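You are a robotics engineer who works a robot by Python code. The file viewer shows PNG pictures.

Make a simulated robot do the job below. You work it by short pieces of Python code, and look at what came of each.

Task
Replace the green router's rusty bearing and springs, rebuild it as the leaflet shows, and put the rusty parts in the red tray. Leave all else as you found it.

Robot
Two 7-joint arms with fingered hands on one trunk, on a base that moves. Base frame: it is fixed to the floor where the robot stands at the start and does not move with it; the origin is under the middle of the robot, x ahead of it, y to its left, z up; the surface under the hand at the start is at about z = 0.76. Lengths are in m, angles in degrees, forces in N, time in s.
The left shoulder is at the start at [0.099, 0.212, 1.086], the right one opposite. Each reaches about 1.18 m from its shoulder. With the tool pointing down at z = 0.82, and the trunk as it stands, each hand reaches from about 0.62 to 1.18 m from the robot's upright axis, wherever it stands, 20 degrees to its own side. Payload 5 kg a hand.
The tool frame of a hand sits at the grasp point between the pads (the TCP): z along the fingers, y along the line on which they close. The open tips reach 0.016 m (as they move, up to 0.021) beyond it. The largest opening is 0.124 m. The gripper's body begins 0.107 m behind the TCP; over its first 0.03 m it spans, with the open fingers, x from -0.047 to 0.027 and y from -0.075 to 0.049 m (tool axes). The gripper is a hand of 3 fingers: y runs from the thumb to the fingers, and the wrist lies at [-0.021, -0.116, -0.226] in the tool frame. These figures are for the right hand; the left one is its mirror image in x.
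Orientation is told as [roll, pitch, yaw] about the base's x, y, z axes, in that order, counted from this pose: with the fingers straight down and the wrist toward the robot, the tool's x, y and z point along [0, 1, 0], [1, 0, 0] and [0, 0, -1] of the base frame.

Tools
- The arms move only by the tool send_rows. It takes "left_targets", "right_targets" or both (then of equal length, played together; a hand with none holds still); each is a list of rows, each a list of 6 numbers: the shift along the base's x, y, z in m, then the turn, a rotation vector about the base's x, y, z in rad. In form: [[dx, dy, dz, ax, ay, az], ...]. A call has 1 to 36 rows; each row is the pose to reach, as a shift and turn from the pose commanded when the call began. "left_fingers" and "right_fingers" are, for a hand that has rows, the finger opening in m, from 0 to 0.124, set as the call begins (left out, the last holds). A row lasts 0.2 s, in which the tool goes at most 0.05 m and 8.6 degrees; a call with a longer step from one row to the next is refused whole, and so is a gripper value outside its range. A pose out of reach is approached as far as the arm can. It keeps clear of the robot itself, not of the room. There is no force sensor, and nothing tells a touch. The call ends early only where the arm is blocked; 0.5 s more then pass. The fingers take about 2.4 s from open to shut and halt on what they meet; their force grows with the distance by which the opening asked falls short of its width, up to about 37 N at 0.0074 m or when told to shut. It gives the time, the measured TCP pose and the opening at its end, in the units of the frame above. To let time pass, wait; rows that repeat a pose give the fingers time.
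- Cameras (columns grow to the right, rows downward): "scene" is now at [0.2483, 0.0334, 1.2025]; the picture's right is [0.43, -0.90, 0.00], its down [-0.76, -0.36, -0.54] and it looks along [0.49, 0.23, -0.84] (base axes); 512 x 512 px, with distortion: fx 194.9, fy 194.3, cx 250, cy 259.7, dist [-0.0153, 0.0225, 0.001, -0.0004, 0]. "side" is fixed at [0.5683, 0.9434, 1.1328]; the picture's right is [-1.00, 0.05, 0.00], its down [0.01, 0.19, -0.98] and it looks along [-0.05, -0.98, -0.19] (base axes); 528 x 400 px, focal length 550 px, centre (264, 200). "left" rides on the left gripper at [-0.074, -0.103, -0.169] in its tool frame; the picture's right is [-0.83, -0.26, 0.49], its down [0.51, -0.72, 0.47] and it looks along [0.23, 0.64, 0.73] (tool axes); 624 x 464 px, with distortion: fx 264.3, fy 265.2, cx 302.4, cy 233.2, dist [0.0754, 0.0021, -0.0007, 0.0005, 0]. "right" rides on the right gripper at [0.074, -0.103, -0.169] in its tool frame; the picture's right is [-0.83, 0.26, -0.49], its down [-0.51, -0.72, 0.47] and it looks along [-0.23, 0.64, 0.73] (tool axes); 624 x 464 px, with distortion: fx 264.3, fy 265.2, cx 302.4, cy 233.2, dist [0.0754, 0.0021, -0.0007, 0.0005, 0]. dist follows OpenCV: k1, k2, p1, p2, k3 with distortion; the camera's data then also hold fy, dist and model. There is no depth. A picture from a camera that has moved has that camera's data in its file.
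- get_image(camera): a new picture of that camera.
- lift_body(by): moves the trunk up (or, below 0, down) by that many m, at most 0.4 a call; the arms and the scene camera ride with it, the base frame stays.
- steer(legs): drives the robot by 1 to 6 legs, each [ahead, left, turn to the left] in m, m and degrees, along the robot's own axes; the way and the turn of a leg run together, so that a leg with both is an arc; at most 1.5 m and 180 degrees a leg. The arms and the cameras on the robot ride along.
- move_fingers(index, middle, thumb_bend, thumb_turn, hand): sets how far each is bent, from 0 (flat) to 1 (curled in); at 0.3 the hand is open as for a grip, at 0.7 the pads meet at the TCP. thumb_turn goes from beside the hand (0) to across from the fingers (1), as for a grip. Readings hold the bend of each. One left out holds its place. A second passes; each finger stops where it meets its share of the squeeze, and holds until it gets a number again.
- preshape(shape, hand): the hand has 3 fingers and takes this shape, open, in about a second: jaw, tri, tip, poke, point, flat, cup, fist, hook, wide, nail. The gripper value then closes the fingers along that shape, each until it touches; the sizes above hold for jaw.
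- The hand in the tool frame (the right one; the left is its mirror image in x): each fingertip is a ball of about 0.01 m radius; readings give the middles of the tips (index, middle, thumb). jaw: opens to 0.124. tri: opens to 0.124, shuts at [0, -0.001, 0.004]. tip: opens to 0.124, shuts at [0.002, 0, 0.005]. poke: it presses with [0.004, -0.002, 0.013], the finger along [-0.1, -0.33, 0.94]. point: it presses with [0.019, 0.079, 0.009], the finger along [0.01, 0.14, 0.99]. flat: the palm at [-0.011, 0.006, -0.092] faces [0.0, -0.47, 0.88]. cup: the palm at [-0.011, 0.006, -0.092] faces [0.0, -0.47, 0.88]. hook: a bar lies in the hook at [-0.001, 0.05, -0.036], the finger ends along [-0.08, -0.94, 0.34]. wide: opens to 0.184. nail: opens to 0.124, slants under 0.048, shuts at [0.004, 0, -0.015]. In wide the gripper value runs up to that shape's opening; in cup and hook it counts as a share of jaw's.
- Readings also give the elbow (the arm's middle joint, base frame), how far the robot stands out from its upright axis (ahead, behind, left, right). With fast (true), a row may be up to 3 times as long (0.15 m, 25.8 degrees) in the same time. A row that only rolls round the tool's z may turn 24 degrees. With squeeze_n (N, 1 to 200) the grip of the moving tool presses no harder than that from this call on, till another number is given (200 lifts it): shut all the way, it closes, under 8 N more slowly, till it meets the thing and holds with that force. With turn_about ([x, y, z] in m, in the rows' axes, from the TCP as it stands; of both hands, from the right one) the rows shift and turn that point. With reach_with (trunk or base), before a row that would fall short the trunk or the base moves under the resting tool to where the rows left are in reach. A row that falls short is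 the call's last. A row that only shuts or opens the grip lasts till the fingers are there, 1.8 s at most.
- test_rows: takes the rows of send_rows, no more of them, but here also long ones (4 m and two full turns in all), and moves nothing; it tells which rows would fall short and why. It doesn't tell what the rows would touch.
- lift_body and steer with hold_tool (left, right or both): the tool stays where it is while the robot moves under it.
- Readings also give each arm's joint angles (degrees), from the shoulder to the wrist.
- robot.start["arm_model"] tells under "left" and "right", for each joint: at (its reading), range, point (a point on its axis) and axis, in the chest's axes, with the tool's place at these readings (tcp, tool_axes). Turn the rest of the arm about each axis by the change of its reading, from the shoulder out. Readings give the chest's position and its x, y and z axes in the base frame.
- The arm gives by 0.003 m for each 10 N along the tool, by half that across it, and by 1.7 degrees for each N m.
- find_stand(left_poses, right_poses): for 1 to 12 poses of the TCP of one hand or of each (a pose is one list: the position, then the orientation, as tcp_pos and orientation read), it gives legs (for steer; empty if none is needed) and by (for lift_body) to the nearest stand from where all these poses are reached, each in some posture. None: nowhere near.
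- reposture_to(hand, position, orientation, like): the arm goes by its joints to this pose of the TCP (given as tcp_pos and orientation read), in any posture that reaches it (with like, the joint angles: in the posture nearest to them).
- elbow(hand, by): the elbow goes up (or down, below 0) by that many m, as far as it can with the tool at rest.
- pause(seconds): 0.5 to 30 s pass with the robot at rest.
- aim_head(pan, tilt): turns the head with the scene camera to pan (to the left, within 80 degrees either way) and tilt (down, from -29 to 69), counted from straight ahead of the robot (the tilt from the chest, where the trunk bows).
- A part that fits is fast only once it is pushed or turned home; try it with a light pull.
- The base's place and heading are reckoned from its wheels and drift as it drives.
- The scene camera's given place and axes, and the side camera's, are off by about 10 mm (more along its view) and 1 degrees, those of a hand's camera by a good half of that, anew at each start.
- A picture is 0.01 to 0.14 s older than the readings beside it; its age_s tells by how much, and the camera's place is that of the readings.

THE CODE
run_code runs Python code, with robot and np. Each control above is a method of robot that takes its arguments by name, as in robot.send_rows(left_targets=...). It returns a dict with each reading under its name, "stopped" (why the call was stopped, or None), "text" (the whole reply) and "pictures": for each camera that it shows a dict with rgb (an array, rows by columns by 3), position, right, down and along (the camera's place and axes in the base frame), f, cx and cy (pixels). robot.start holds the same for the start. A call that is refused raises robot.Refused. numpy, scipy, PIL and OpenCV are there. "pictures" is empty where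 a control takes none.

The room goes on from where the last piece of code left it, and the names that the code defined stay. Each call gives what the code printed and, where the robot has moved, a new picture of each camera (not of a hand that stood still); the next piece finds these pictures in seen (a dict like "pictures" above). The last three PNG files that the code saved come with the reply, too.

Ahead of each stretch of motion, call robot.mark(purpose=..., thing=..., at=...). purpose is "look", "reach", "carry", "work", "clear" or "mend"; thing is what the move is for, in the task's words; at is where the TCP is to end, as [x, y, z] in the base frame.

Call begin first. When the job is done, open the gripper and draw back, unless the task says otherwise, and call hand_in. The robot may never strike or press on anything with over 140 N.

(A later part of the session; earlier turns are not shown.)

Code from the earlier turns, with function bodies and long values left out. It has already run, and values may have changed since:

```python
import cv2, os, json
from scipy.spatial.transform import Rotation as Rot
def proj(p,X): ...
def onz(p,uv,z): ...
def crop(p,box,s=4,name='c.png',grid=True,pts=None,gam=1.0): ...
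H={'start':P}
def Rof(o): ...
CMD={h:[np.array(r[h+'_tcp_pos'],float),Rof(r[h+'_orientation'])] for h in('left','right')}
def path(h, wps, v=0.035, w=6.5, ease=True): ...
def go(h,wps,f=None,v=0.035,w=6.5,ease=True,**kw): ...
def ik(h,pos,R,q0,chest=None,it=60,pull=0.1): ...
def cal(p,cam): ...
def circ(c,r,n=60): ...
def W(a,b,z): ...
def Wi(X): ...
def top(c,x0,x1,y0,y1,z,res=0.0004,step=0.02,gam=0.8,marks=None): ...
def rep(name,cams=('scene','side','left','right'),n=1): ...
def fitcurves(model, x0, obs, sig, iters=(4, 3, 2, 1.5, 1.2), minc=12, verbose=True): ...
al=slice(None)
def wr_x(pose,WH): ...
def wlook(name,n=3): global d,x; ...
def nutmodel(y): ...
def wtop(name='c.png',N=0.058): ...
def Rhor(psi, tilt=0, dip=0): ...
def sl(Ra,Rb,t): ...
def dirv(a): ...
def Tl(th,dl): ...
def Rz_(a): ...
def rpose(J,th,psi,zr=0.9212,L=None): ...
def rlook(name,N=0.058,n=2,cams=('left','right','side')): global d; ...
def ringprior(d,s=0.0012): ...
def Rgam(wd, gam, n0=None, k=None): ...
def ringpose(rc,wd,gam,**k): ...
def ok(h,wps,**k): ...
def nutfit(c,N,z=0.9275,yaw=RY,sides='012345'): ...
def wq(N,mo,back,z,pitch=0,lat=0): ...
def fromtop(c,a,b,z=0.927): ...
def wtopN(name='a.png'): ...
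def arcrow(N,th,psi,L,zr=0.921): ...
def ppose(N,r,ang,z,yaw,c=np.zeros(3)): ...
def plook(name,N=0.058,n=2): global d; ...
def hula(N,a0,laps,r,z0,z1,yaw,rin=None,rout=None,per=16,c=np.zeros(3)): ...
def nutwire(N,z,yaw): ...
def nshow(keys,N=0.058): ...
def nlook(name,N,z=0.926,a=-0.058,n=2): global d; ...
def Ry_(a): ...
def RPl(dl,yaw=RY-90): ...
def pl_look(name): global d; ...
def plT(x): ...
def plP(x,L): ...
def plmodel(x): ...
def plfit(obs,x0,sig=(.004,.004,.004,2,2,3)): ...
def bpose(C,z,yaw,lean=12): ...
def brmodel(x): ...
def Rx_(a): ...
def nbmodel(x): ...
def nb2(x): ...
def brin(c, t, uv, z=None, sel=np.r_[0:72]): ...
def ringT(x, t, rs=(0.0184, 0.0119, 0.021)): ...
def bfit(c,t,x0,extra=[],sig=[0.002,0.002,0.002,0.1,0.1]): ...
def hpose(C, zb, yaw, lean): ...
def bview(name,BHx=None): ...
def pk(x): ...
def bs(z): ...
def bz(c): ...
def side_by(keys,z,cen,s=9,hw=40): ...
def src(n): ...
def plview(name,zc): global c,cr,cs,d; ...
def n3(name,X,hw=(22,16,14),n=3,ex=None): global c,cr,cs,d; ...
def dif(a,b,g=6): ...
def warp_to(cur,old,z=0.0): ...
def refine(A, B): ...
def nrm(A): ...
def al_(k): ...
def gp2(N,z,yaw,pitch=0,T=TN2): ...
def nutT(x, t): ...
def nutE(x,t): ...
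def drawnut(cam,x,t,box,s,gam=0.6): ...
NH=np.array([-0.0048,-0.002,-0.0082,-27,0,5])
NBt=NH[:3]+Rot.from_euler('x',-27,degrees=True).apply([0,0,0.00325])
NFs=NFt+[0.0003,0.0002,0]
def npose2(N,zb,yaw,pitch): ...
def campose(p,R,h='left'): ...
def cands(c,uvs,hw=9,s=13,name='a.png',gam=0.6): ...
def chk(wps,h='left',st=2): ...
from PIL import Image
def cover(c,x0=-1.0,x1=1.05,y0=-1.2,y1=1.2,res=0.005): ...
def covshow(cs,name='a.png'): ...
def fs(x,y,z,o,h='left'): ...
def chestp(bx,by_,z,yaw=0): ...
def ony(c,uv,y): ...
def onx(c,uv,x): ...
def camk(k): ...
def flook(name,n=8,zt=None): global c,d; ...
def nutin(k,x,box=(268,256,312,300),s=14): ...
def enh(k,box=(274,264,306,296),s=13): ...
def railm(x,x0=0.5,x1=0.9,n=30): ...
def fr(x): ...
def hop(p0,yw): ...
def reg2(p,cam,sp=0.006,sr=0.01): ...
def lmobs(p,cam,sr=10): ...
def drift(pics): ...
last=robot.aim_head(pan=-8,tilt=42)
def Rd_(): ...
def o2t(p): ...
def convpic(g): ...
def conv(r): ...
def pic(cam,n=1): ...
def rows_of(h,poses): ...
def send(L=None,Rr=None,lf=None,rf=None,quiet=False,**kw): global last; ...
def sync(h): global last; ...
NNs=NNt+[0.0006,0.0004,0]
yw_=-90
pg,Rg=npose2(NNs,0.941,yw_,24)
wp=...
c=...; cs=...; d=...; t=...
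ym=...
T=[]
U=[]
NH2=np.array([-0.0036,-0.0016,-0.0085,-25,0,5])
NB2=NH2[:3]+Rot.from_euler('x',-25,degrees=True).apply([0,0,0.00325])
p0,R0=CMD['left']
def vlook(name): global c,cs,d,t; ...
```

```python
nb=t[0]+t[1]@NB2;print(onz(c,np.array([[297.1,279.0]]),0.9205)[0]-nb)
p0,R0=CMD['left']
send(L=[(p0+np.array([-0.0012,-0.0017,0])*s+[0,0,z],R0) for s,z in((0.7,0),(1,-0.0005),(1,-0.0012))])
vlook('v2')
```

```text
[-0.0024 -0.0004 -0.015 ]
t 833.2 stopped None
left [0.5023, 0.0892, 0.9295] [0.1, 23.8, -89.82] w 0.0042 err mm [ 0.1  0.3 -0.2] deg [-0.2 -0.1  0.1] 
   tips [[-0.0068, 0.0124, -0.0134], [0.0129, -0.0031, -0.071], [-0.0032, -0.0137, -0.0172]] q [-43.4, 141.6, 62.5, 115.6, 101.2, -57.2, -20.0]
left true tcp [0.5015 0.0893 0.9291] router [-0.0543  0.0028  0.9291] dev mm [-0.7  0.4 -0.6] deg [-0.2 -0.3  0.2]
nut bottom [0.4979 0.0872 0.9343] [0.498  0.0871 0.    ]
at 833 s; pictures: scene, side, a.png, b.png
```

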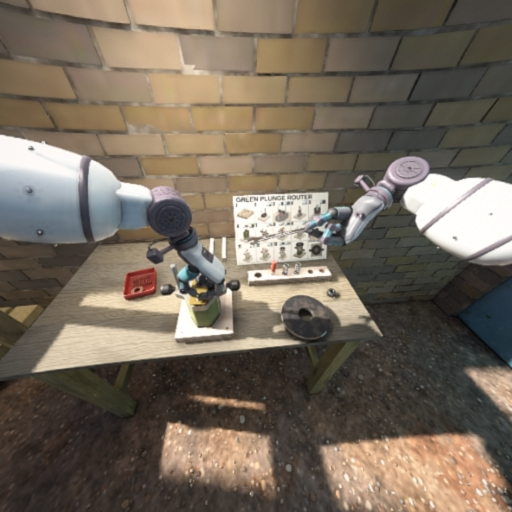

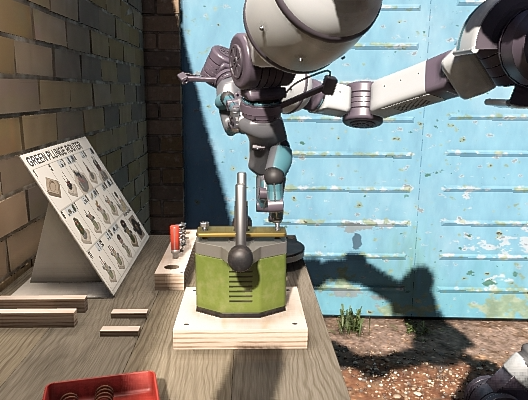

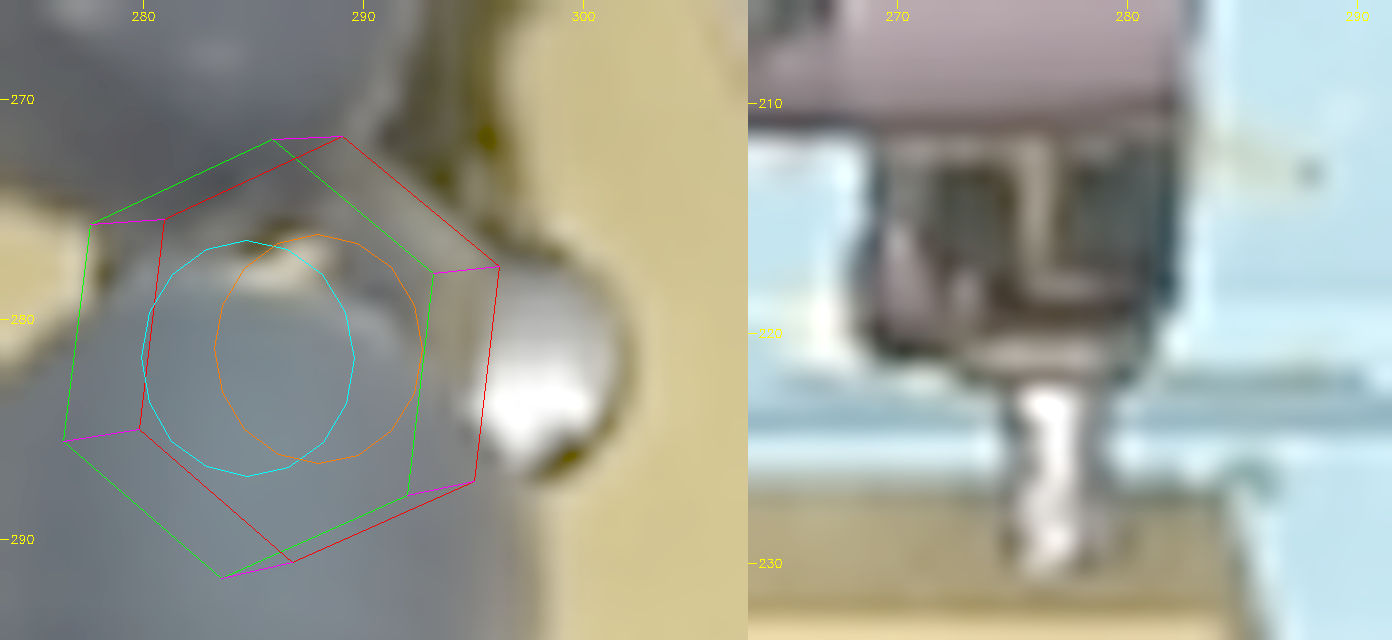

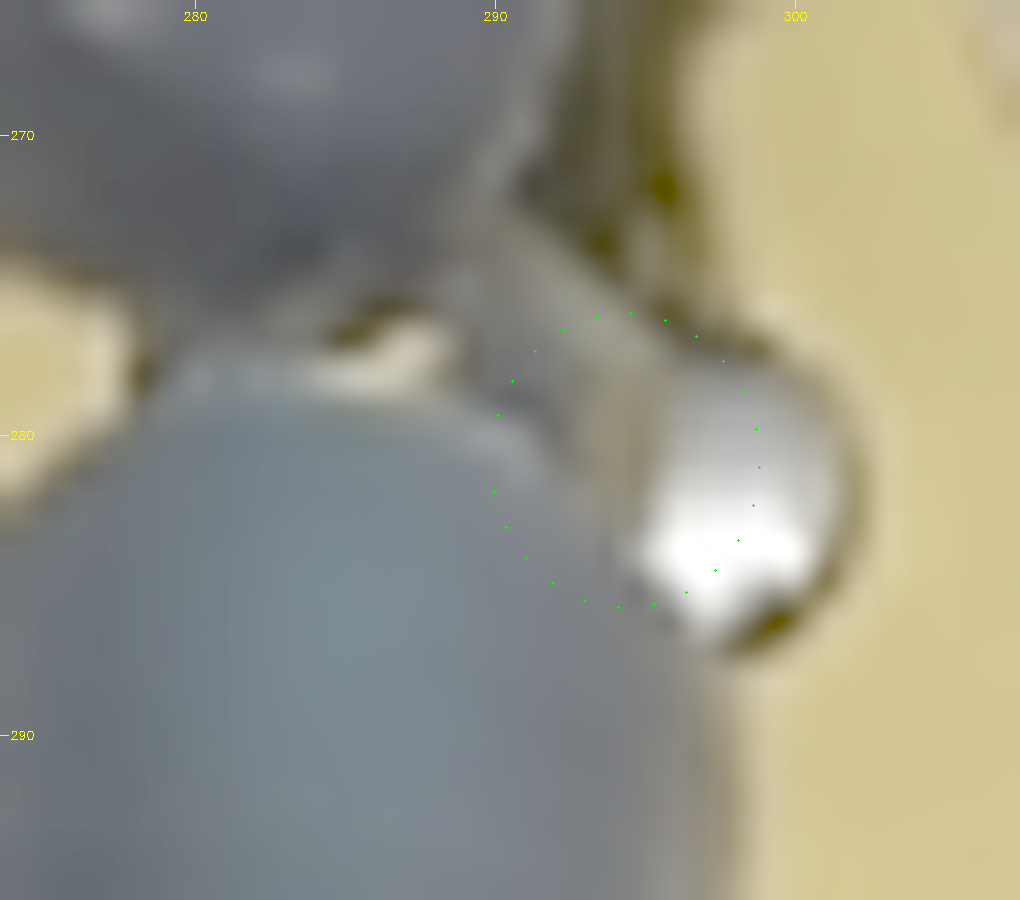

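```python
T=[]
for k,nh in(('t24',NH),('t25',NH),('v2',NH2)):
    cc=H[k]['leftc'];tt=H[k]['leftt'];nb=tt[0]+tt[1]@(nh[:3]+Rot.from_euler('x',nh[3],degrees=True).apply([0,0,0.00325]))
    im=drawnut(cc,nh,tt,np.array([274,266,308,296]),16,gam=0.45)
    P=((proj(cc,circ(np.r_[nb[:2],0.921],0.0045,24))-[274,266]+0.5)*16).astype(np.int32);cv2.polylines(im,[P],True,(255,255,255),1);T.append(im);print(k,nb)
Image.fromarray(np.hstack(T)).save('a.png')
P=np.vstack([circ(W(0,0.06,1.005),0.008,24),circ(W(0,0.06,0.907),0.008,24),circ(np.r_[NFs[:2],0.933],0.004,12),circ(np.r_[NNs[:2],0.921],0.0045,16)]+[np.array([W(a,b,0.792) for a,b in zip(np.linspace(a0,a1,40),np.linspace(b0,b1,40))]) for a0,a1,b0,b1 in((-.1,-.1,-.1,.1),(-.1,.1,.1,.1),(-.1,.1,-.1,-.1))])
crop(c,(160,190,410,464),6,'b.png',gam=0.7,pts=proj(c,P))
```

```text
t24 [0.6143 0.0843 0.9382]
t25 [0.614  0.0845 0.9285]
v2 [0.4979 0.0872 0.9343]
at 833 s; pictures: a.png, b.png
```

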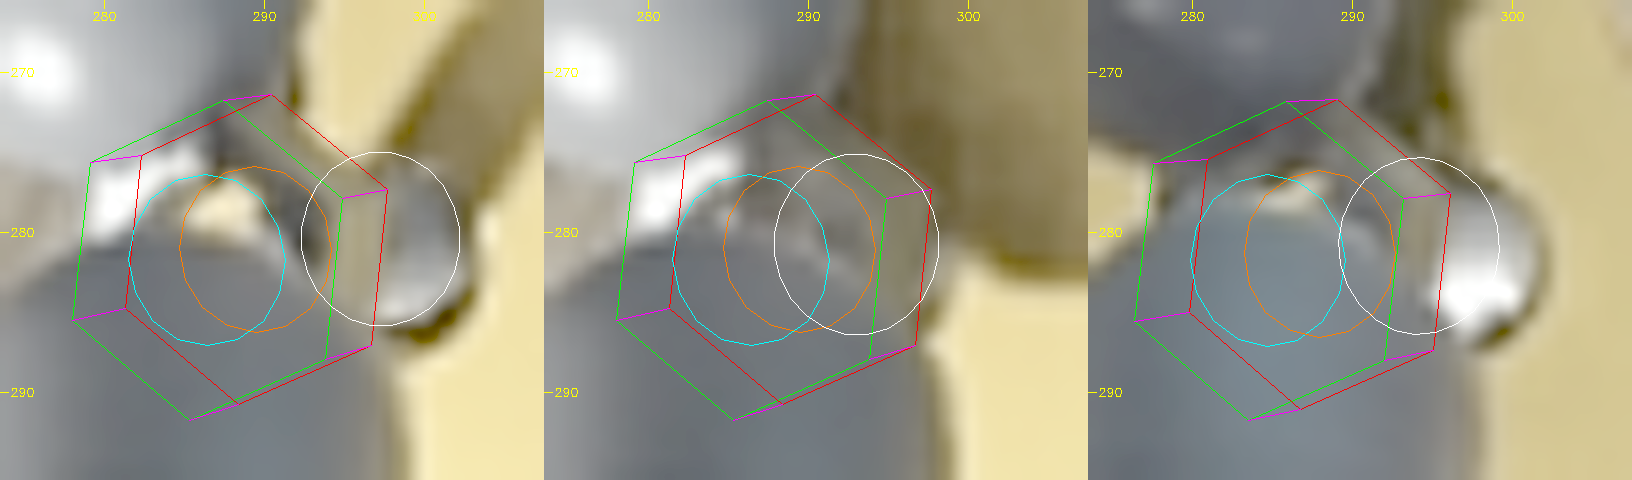

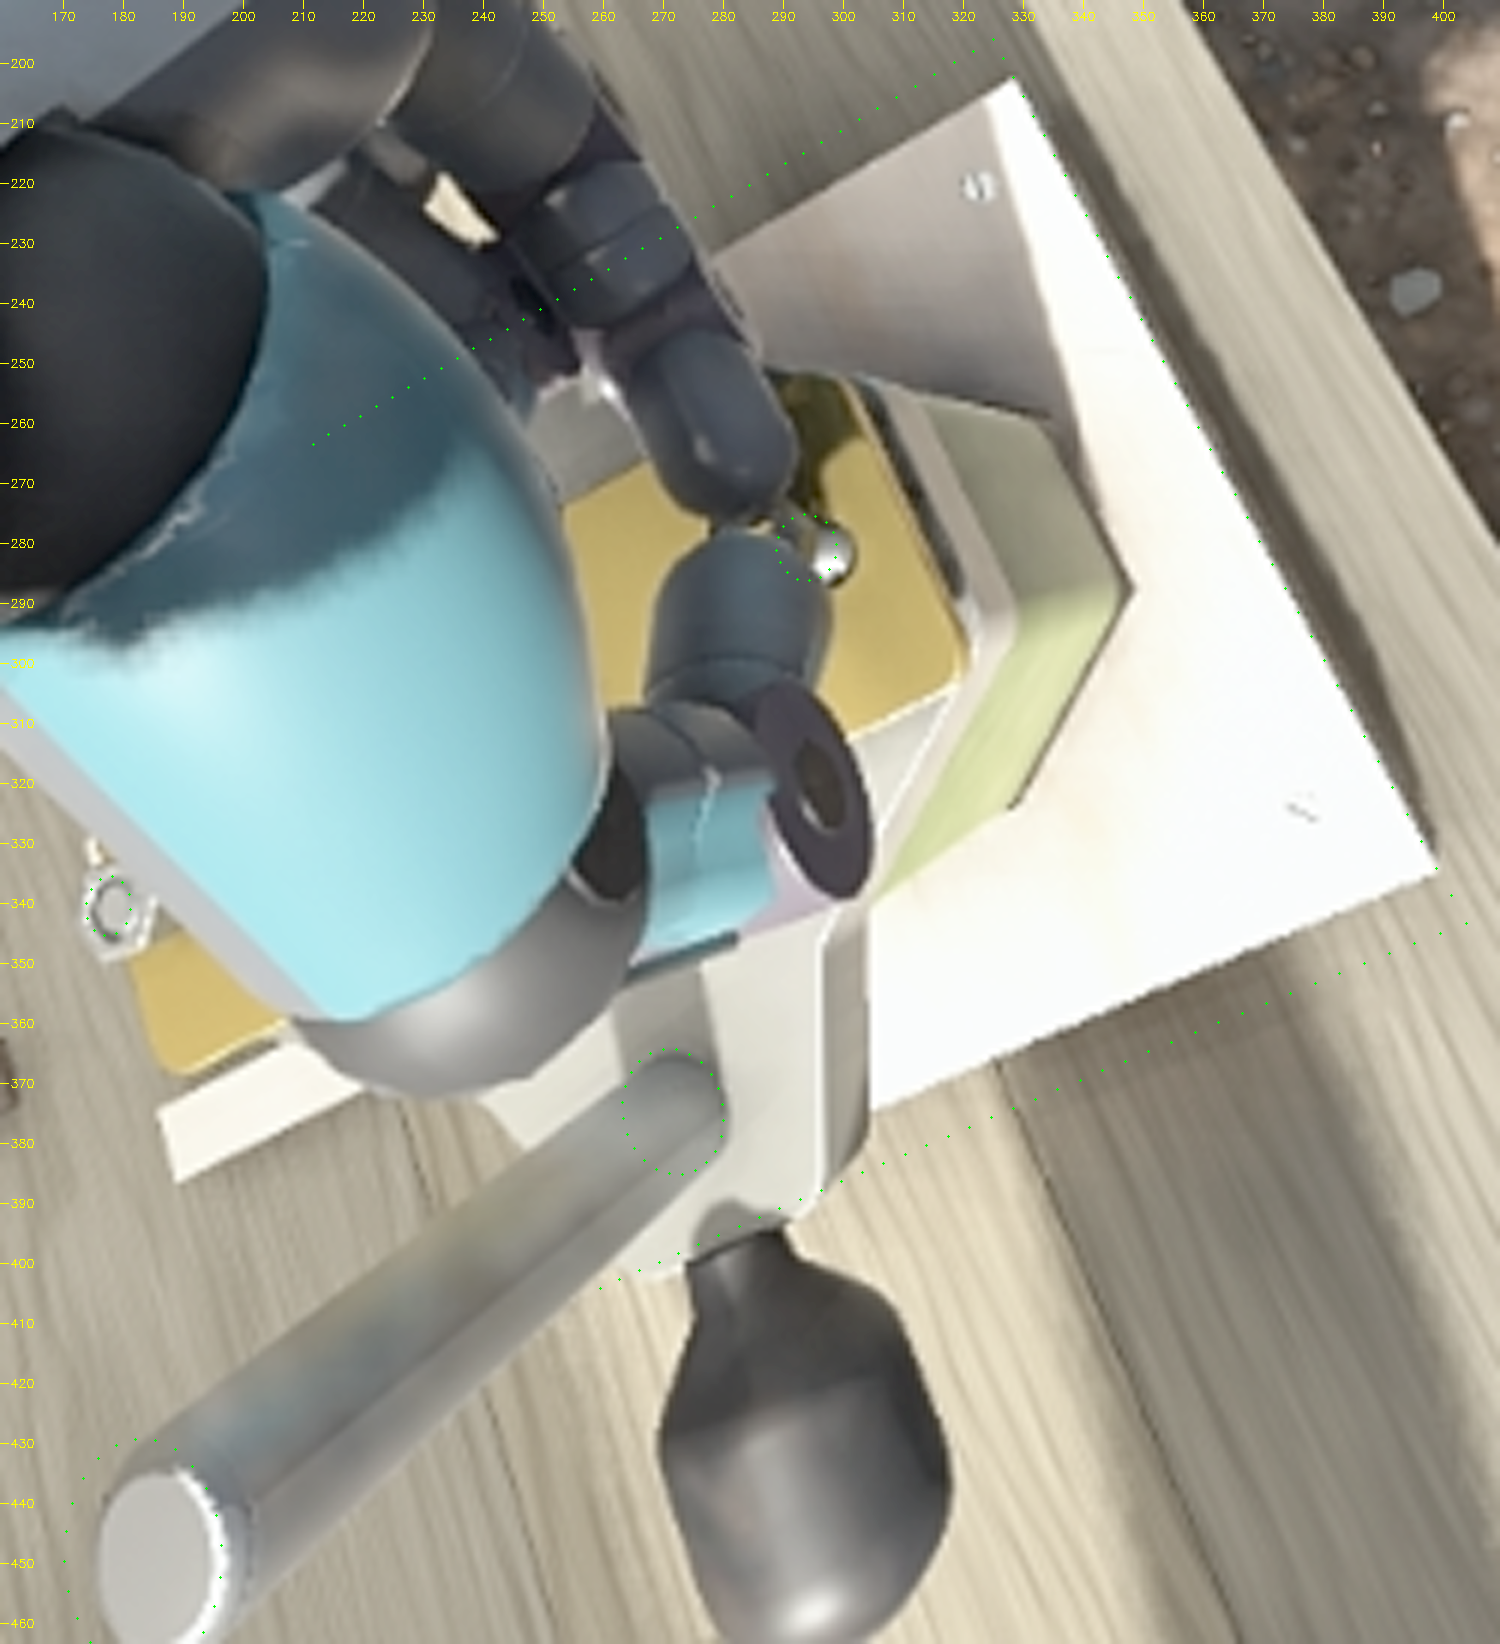

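```python
T=[]
for k in('t4','t26','t24','t6'):
    cc=H[k]['leftc'] if 'leftc' in H[k] else cal(H[k]['left'],'left')
    m=proj(cc,np.r_[NNs[:2],0.926])[0].round().astype(int)
    P=np.vstack([circ(np.r_[NNs[:2],z],r_,20) for z,r_ in((0.933,0.004),(0.921,0.0045))])
    t_=crop(cc,(m[0]-20,m[1]-20,m[0]+20,m[1]+20),10,None,gam=0.7,pts=proj(cc,P));T.append(np.pad(t_,((0,400),(0,400),(0,0)))[:400,:400])
U=[]
for k in('t4','t26','t24','t6'):
    cc=H[k]['leftc'] if 'leftc' in H[k] else cal(H[k]['left'],'left')
    U.append(top(cc,NNs[0]-0.014,NNs[0]+0.014,NNs[1]-0.014,NNs[1]+0.014,0.921,res=0.00007,step=0.005,marks=circ(np.r_[NNs[:2],0.921],0.0045,20))[:400,:400])
U=[np.pad(u,((0,400),(0,400),(0,0)))[:400,:400] for u in U]
Image.fromarray(np.vstack([np.hstack(T),np.hstack(U)])).save('a.png')
```

```text
at 833 s; pictures: a.png
```

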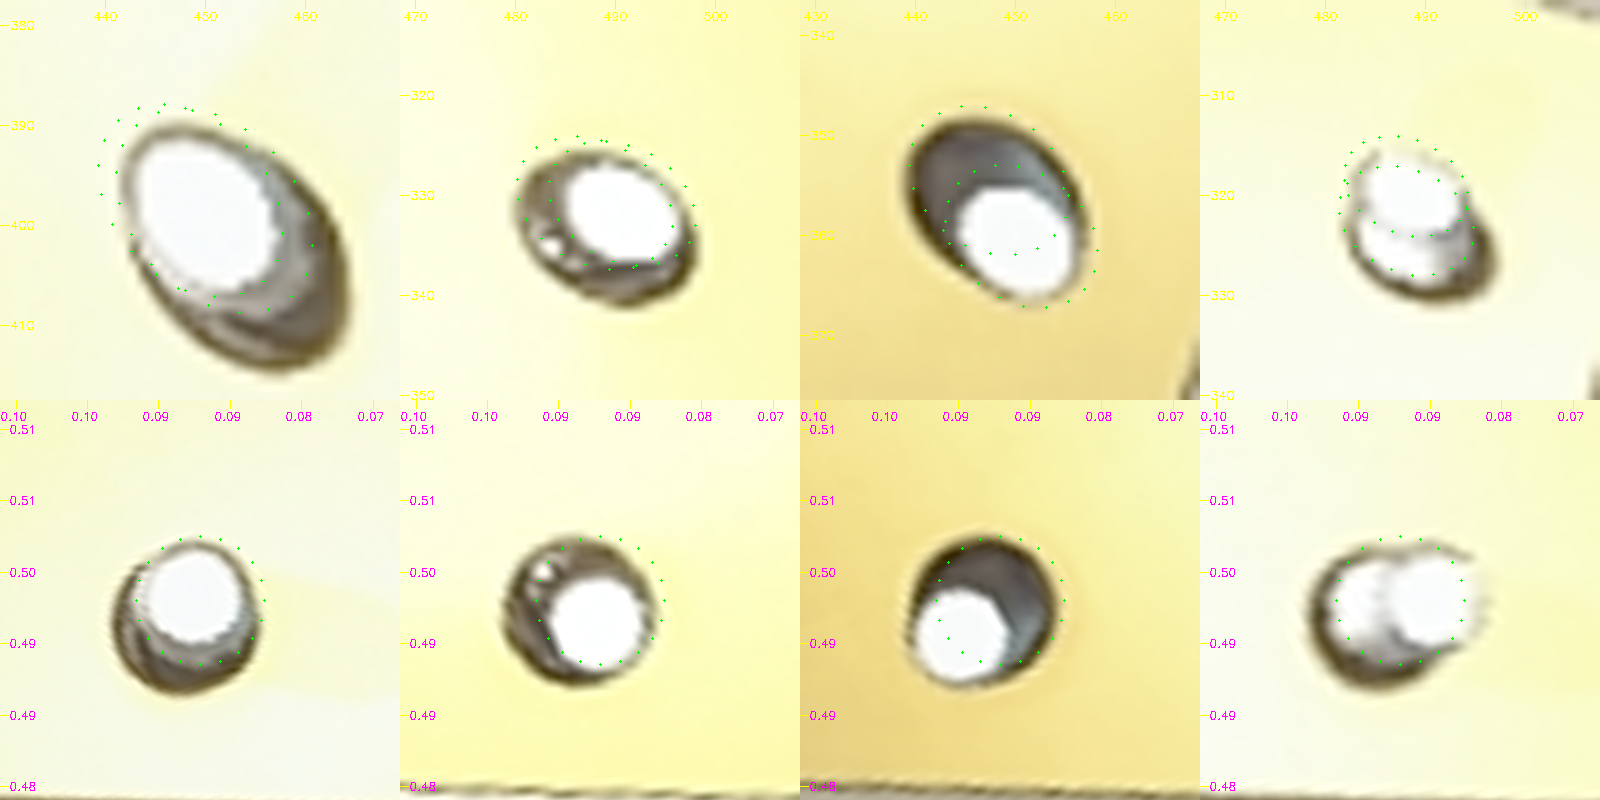

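```python
p0,R0=CMD['left']
send(L=[(p0+[-0.0005,0.0,z],R0) for z in(-0.001,-0.0025,-0.004,-0.0052,-0.0062)])
vlook('v3')
```

```text
t 834.6 stopped None
left [0.5019, 0.0895, 0.9214] [0.1, 23.8, -89.72] w 0.0041 err mm [ 0.2  0.6 -2.1] deg [-0.2 -0.1  0.2] 
   tips [[-0.0068, 0.0124, -0.0134], [0.0129, -0.0031, -0.071], [-0.0032, -0.0137, -0.0172]] q [-43.8, 141.6, 62.1, 115.6, 100.6, -56.6, -19.8]
left true tcp [0.5011 0.0891 0.9219] router [-0.0547  0.0026  0.9219] dev mm [-0.6  0.2 -1.7] deg [-0.2 -0.3  0.2]
nut bottom [0.4975 0.087  0.927 ] [0.498  0.0871 0.    ]
at 835 s; pictures: scene, left, side, a.png, b.png
```

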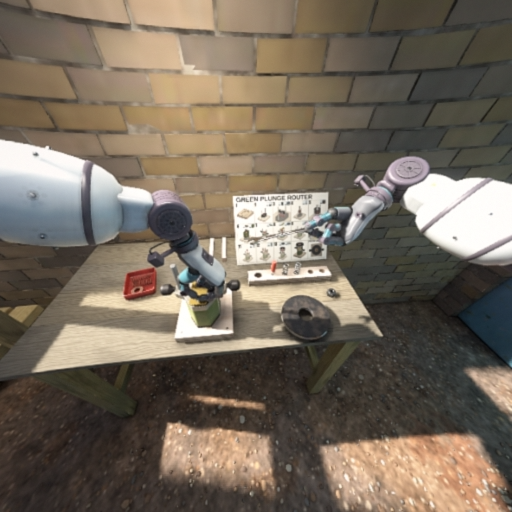

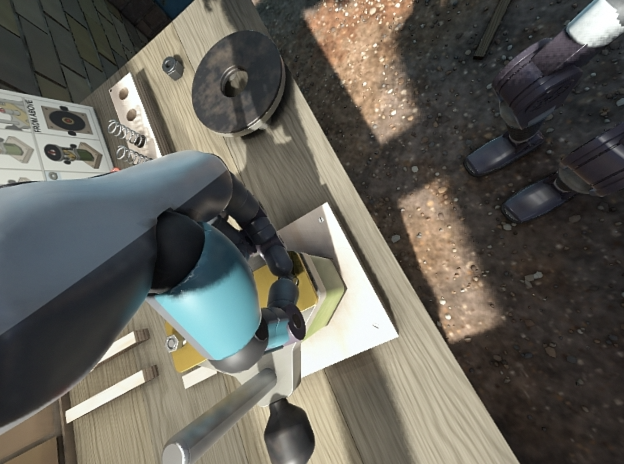

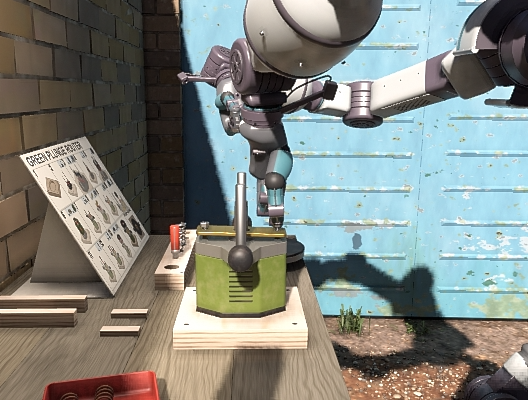

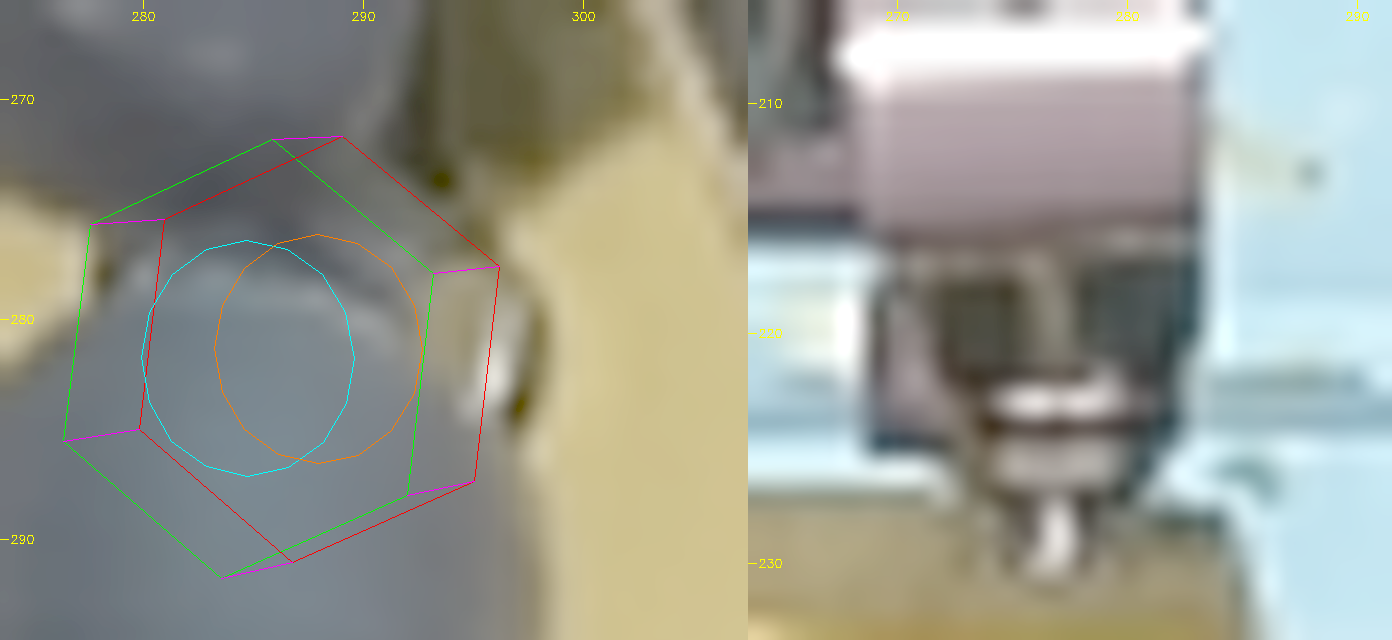

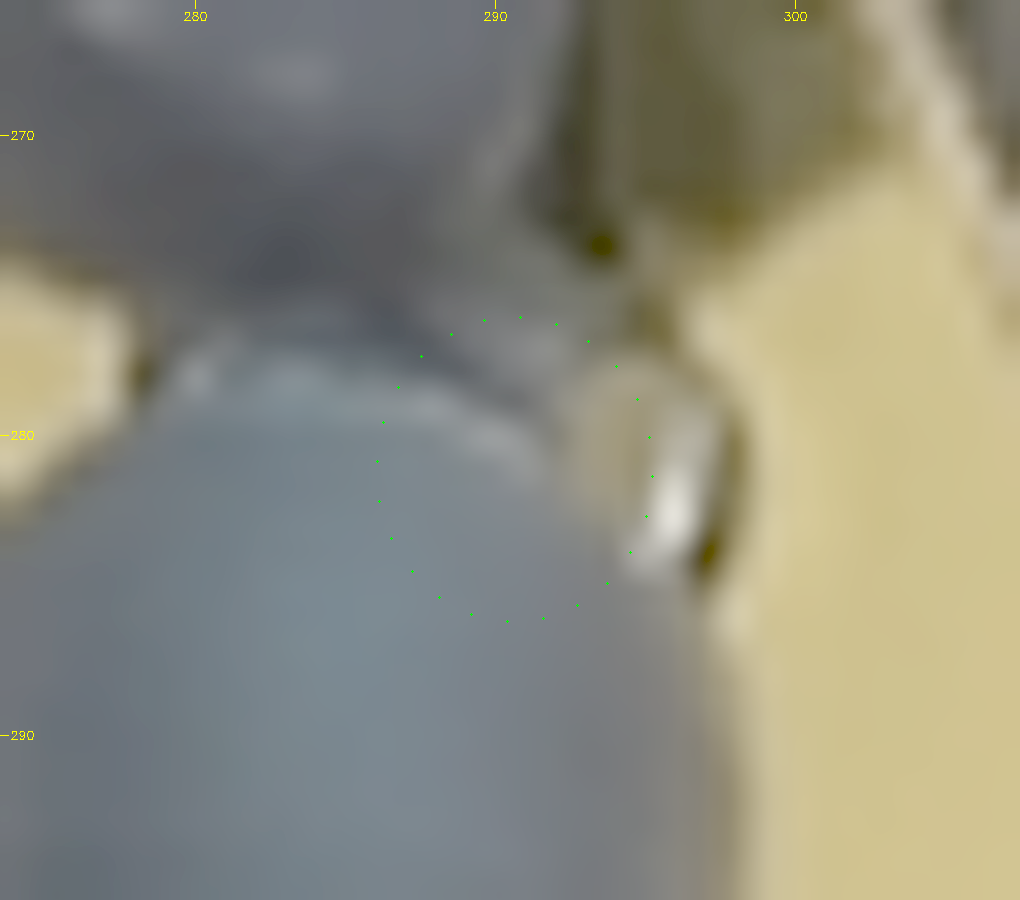

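```python
p0,R0=CMD['left'];pa=ppose(NNs,0.021,-100,0.934,-80)
robot.mark(purpose='clear',thing='stud nut',at=[float(v) for v in pa[0]+[0,0.008,0.04]])
wp=[(p0+[0,0,0.016],R0,0.006),(pa[0]+[0,0.008,0.04],Rof([0,-5,-84])@Rx_(6))]
if ok('left',wp+[pa]):
    send(L=[(p0+[0,0,0.0005],R0)]*2,lf=0.022,quiet=True)
    send(L=[(p0+[0,0,0.001],R0)]*2,quiet=True)
    go('left',wp,v=0.02,w=6.5)
    last=conv(robot.preshape(shape='poke',hand='left'))
    robot.mark(purpose='reach',thing='near stud nut',at=[float(v) for v in pa[0]])
    go('left',[(pa[0]+[0,0,0.012],pa[1]),(pa[0],pa[1],0.006)],v=0.02,squeeze_n=30)
    t=plook('v4',N=-0.058,n=4)
    print((t-(np.r_[NNs[:2],0.934]+dirv(-100)*0.021))*1e3)
    im=Image.open('a.png').copy();im.save('b.png')
    nshow(['p8','q9','v4'],N=-0.058)
```

```text
t 839.4 stopped None
left [0.4977, 0.0805, 0.9763] [0.1, 1.2, -84.02] w 0.0235 err mm [ 0.2  1.1 -0.1] deg [ 0.2 -0.1 -0. ] 
   tips [[-0.0045, 0.0209, -0.0143], [0.0136, -0.0045, -0.0567], [-0.0038, -0.0222, -0.0168]] q [-48.1, 128.0, 70.0, 119.7, 108.4, -44.6, -26.5]
t 843.4 stopped None
left [0.4974, 0.0722, 0.9355] [0.2, -24.9, -79.82] w 0.0 err mm [-0.1  0.8 -0.9] deg [ 0.1 -0.2  0.3] 
   tips [[-0.0049, 0.002, 0.0034], [0.0131, -0.0041, -0.0573], [-0.0079, -0.0049, -0.0503]] q [-58.1, 119.3, 67.2, 120.2, 138.3, -21.0, -64.9]
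left true tcp [0.4971 0.0705 0.9363] router [-0.0581 -0.016   0.9363] dev mm [-0.4 -0.9 -0. ] deg [ 0.3 -0.2  0.4]
tip [-0.0623 -0.0202  0.9341] tool [-0.0049, 0.002, 0.0034]
[-1.4659  0.0734  0.0758]
at 843 s; pictures: scene, left, side, b.png, a.png
```

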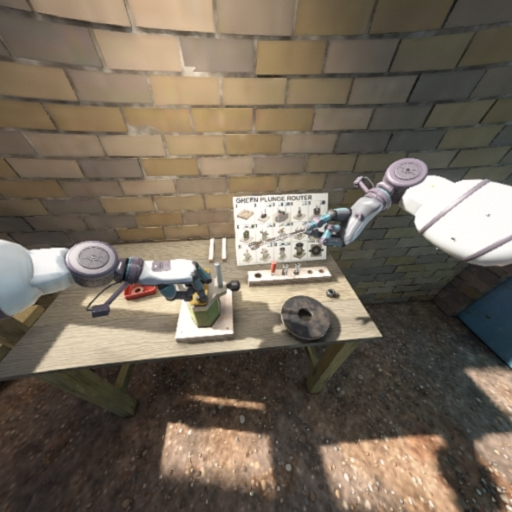

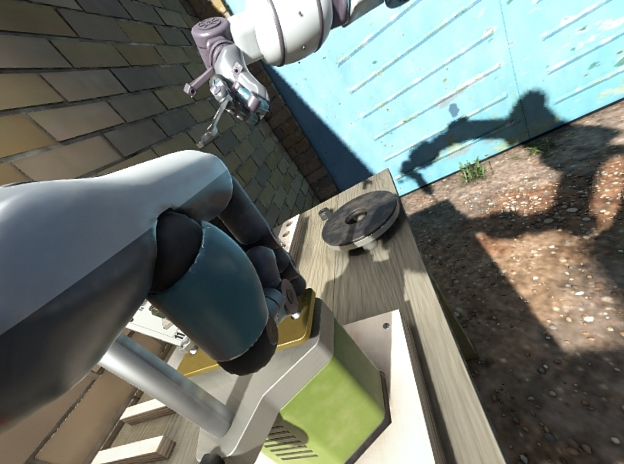

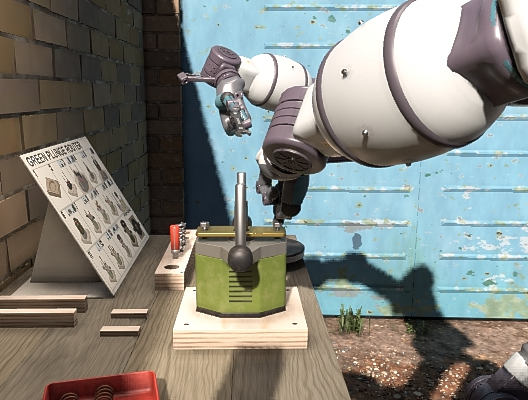

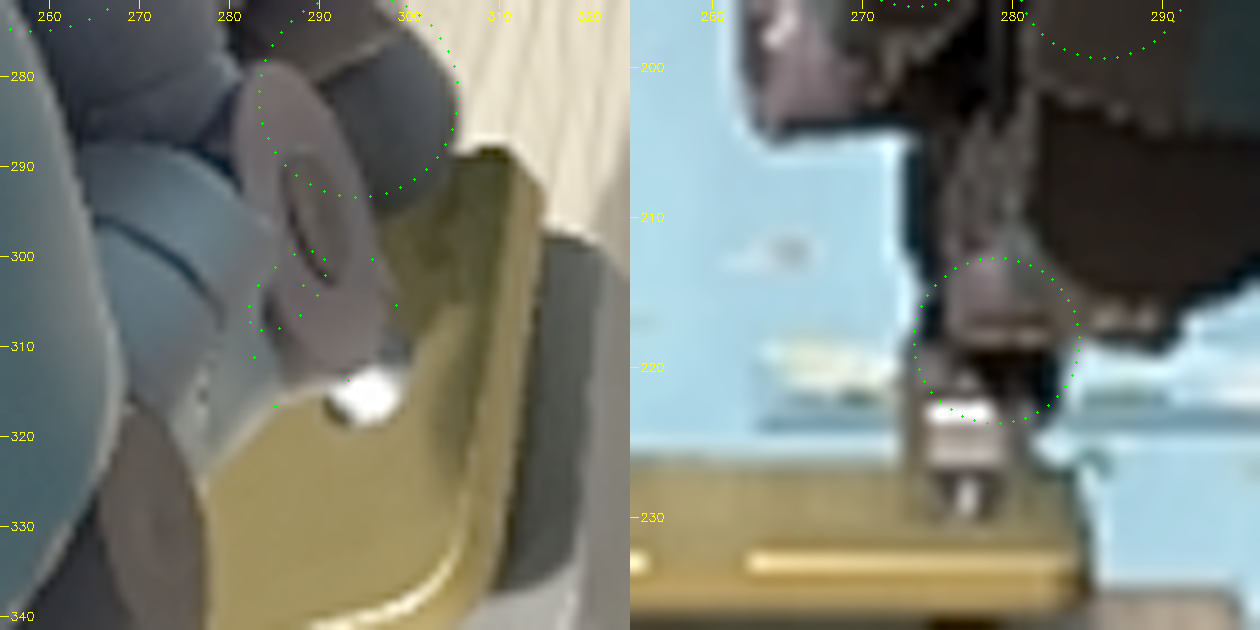

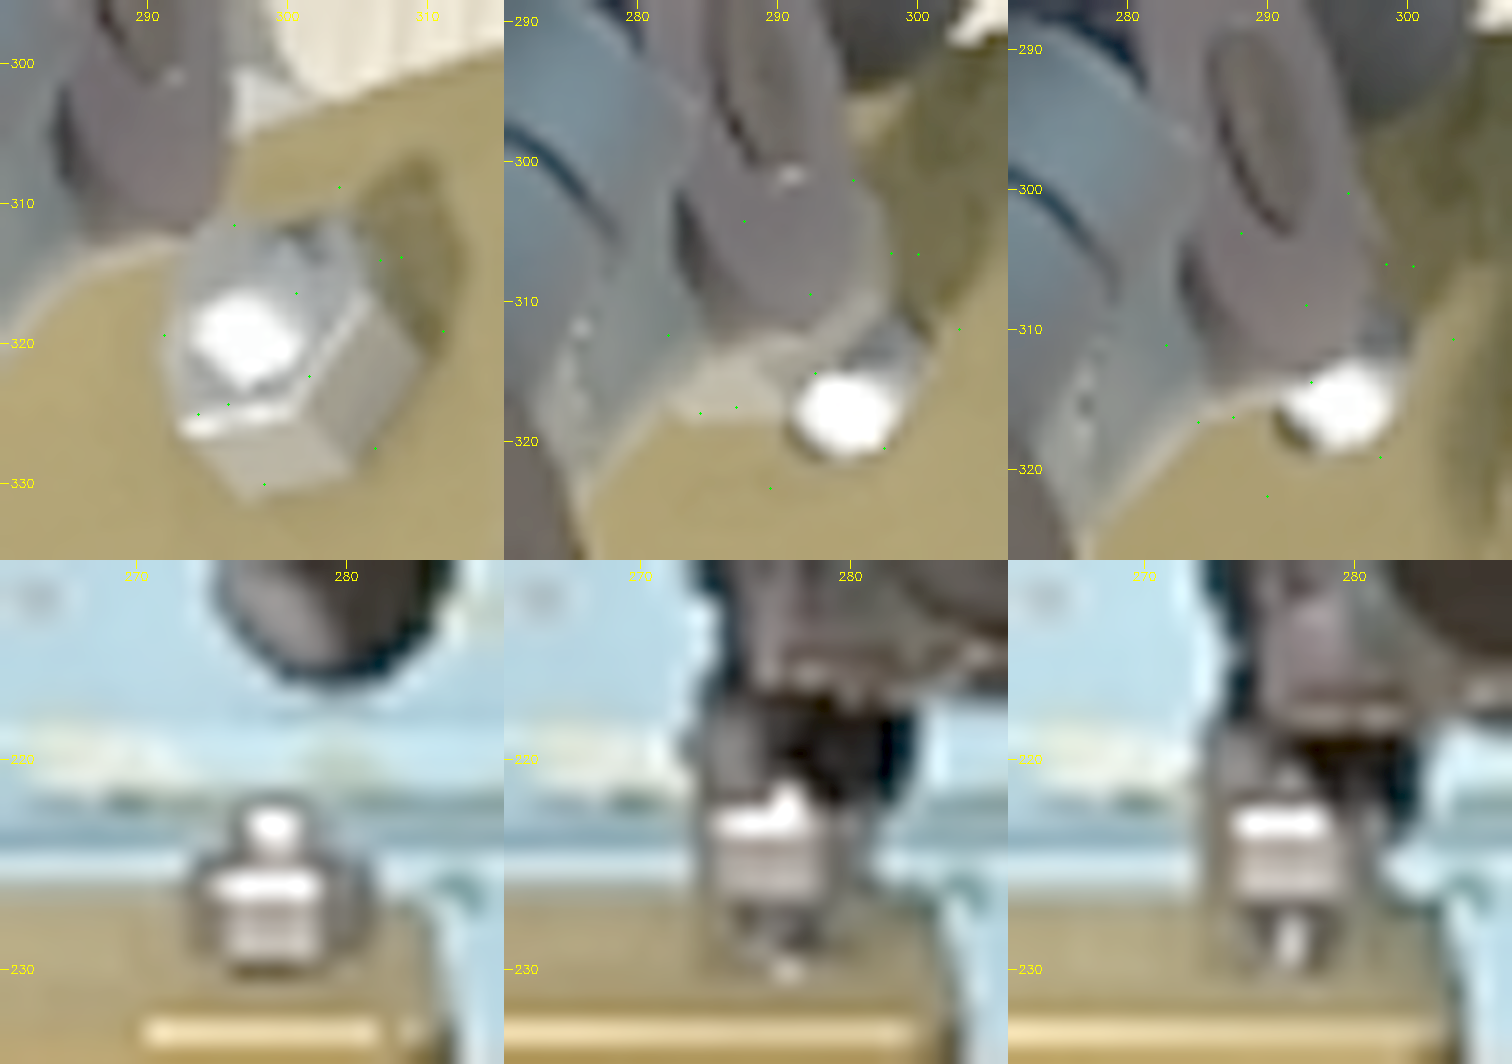

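```python
cN=np.array([0.0008,-0.0003,0.0])
rows=hula(NNs,-100,-4,0.011,0.934,0.932,-80,rin=0.021,rout=0.022,c=cN)
robot.mark(purpose='work',thing='near stud nut',at=[float(v) for v in rows[-1][0]])
t_=robot.test_rows(left_targets=rows_of('left',rows[:32]))['text'];print(t_[:200])
if 'every row' in t_:
    send(L=rows)
    d=rep('v5',('left','side'),n=4)
    nshow(['p8','v4','v5'],N=-0.058)
```

```text
every row is in reach
left fingertips at the last pose, as now bent (base frame): [[0.496, 0.076, 0.932], [0.508, 0.109, 0.985], [0.488, 0.103, 0.978]]
t 857.2 stopped None
left [0.4984, 0.0707, 0.9347] [-0.1, -24.8, -79.72] w 0.0 err mm [0.2 0.5 0.3] deg [0.2 0.1 0.2] 
   tips [[-0.0057, 0.0003, 0.004], [0.0131, -0.0041, -0.0573], [-0.0083, -0.0051, -0.05]] q [-58.7, 119.4, 67.8, 120.0, 138.2, -21.2, -64.5]
left true tcp [0.4975 0.07   0.9342] router [-0.0578 -0.0166  0.9342] dev mm [-0.7 -0.1 -0.1] deg [0.1 0.1 0.3]
at 857 s; pictures: scene, side, a.png
```

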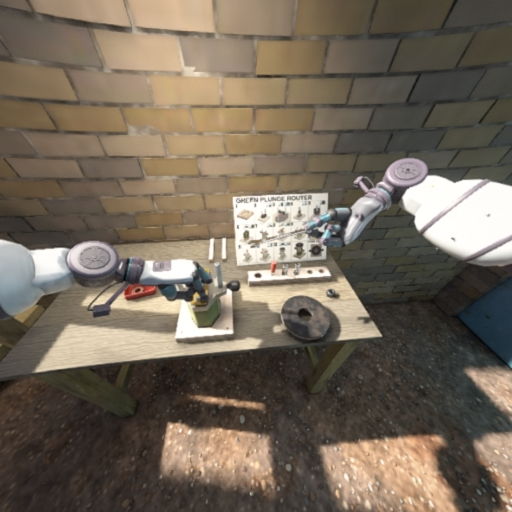

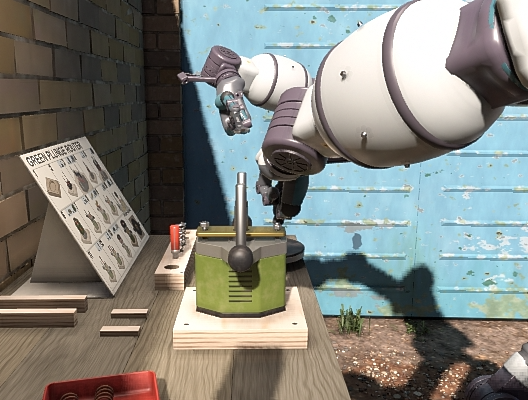

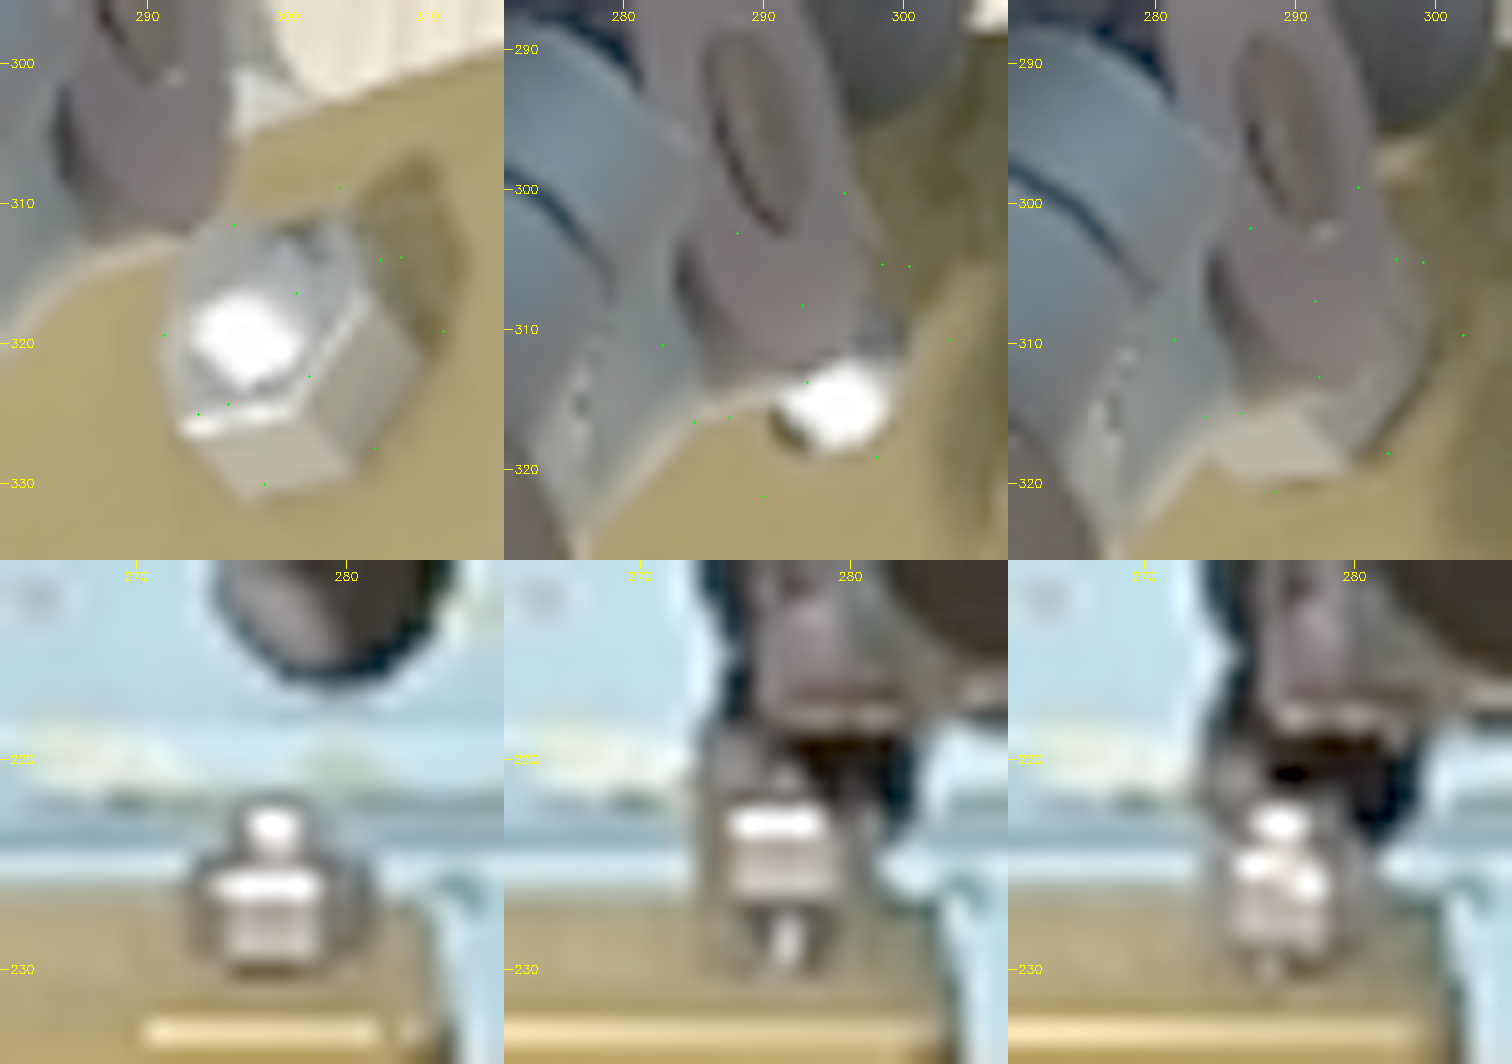

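```python
rows=hula(NNs,-100,-3,0.0102,0.9312,0.9298,-80,rin=0.021,rout=0.022,c=cN)
send(L=rows)
d=rep('v6',('left','side'),n=4)
nshow(['p8','v5','v6'],N=-0.058)
def prof(keys,cols=(275,279)):
    for k in keys:
        g=H[k]['side']['rgb'].astype(float).mean(2);print(k,g[219:236,cols[0]:cols[1]].mean(1).round(0).astype(int))
prof(['p8','p10','v4','v5','v6'])
```

```text
t 868.0 stopped None
left [0.5023, 0.0739, 0.9348] [-0.1, -24.9, -79.82] w 0.0 err mm [4.1 3.7 2.6] deg [0.1 0.1 0.1] 
   tips [[-0.0052, -0.0001, 0.0043], [0.0131, -0.0041, -0.0573], [-0.008, -0.0036, -0.0497]] q [-59.0, 119.1, 68.3, 119.7, 138.0, -21.7, -64.6]
left true tcp [0.4997 0.0745 0.9353] router [-0.0557 -0.012   0.9353] dev mm [1.5 4.3 3.1] deg [ 0.1 -0.1  0.4]
p8 [207 202 185 108 184 137 115 255 138 142 153  57 105 102 182 110 121]
p10 [ 30  54  51 108 184 103 235 119 118 130  44  63  99  96 167 103 117]
v4 [ 35  43  75  80 255 140 146 161  63  82  99  88 110 105 165 125 127]
v5 [ 24  27  32  76 185 131 216 189 146 152  91  73  97 103 167 113 127]
v6 [ 22  27  33  40  26  36 149 141 124 184 199 196 105 104 139 125 125]
at 869 s; pictures: scene, left, side, a.png
```

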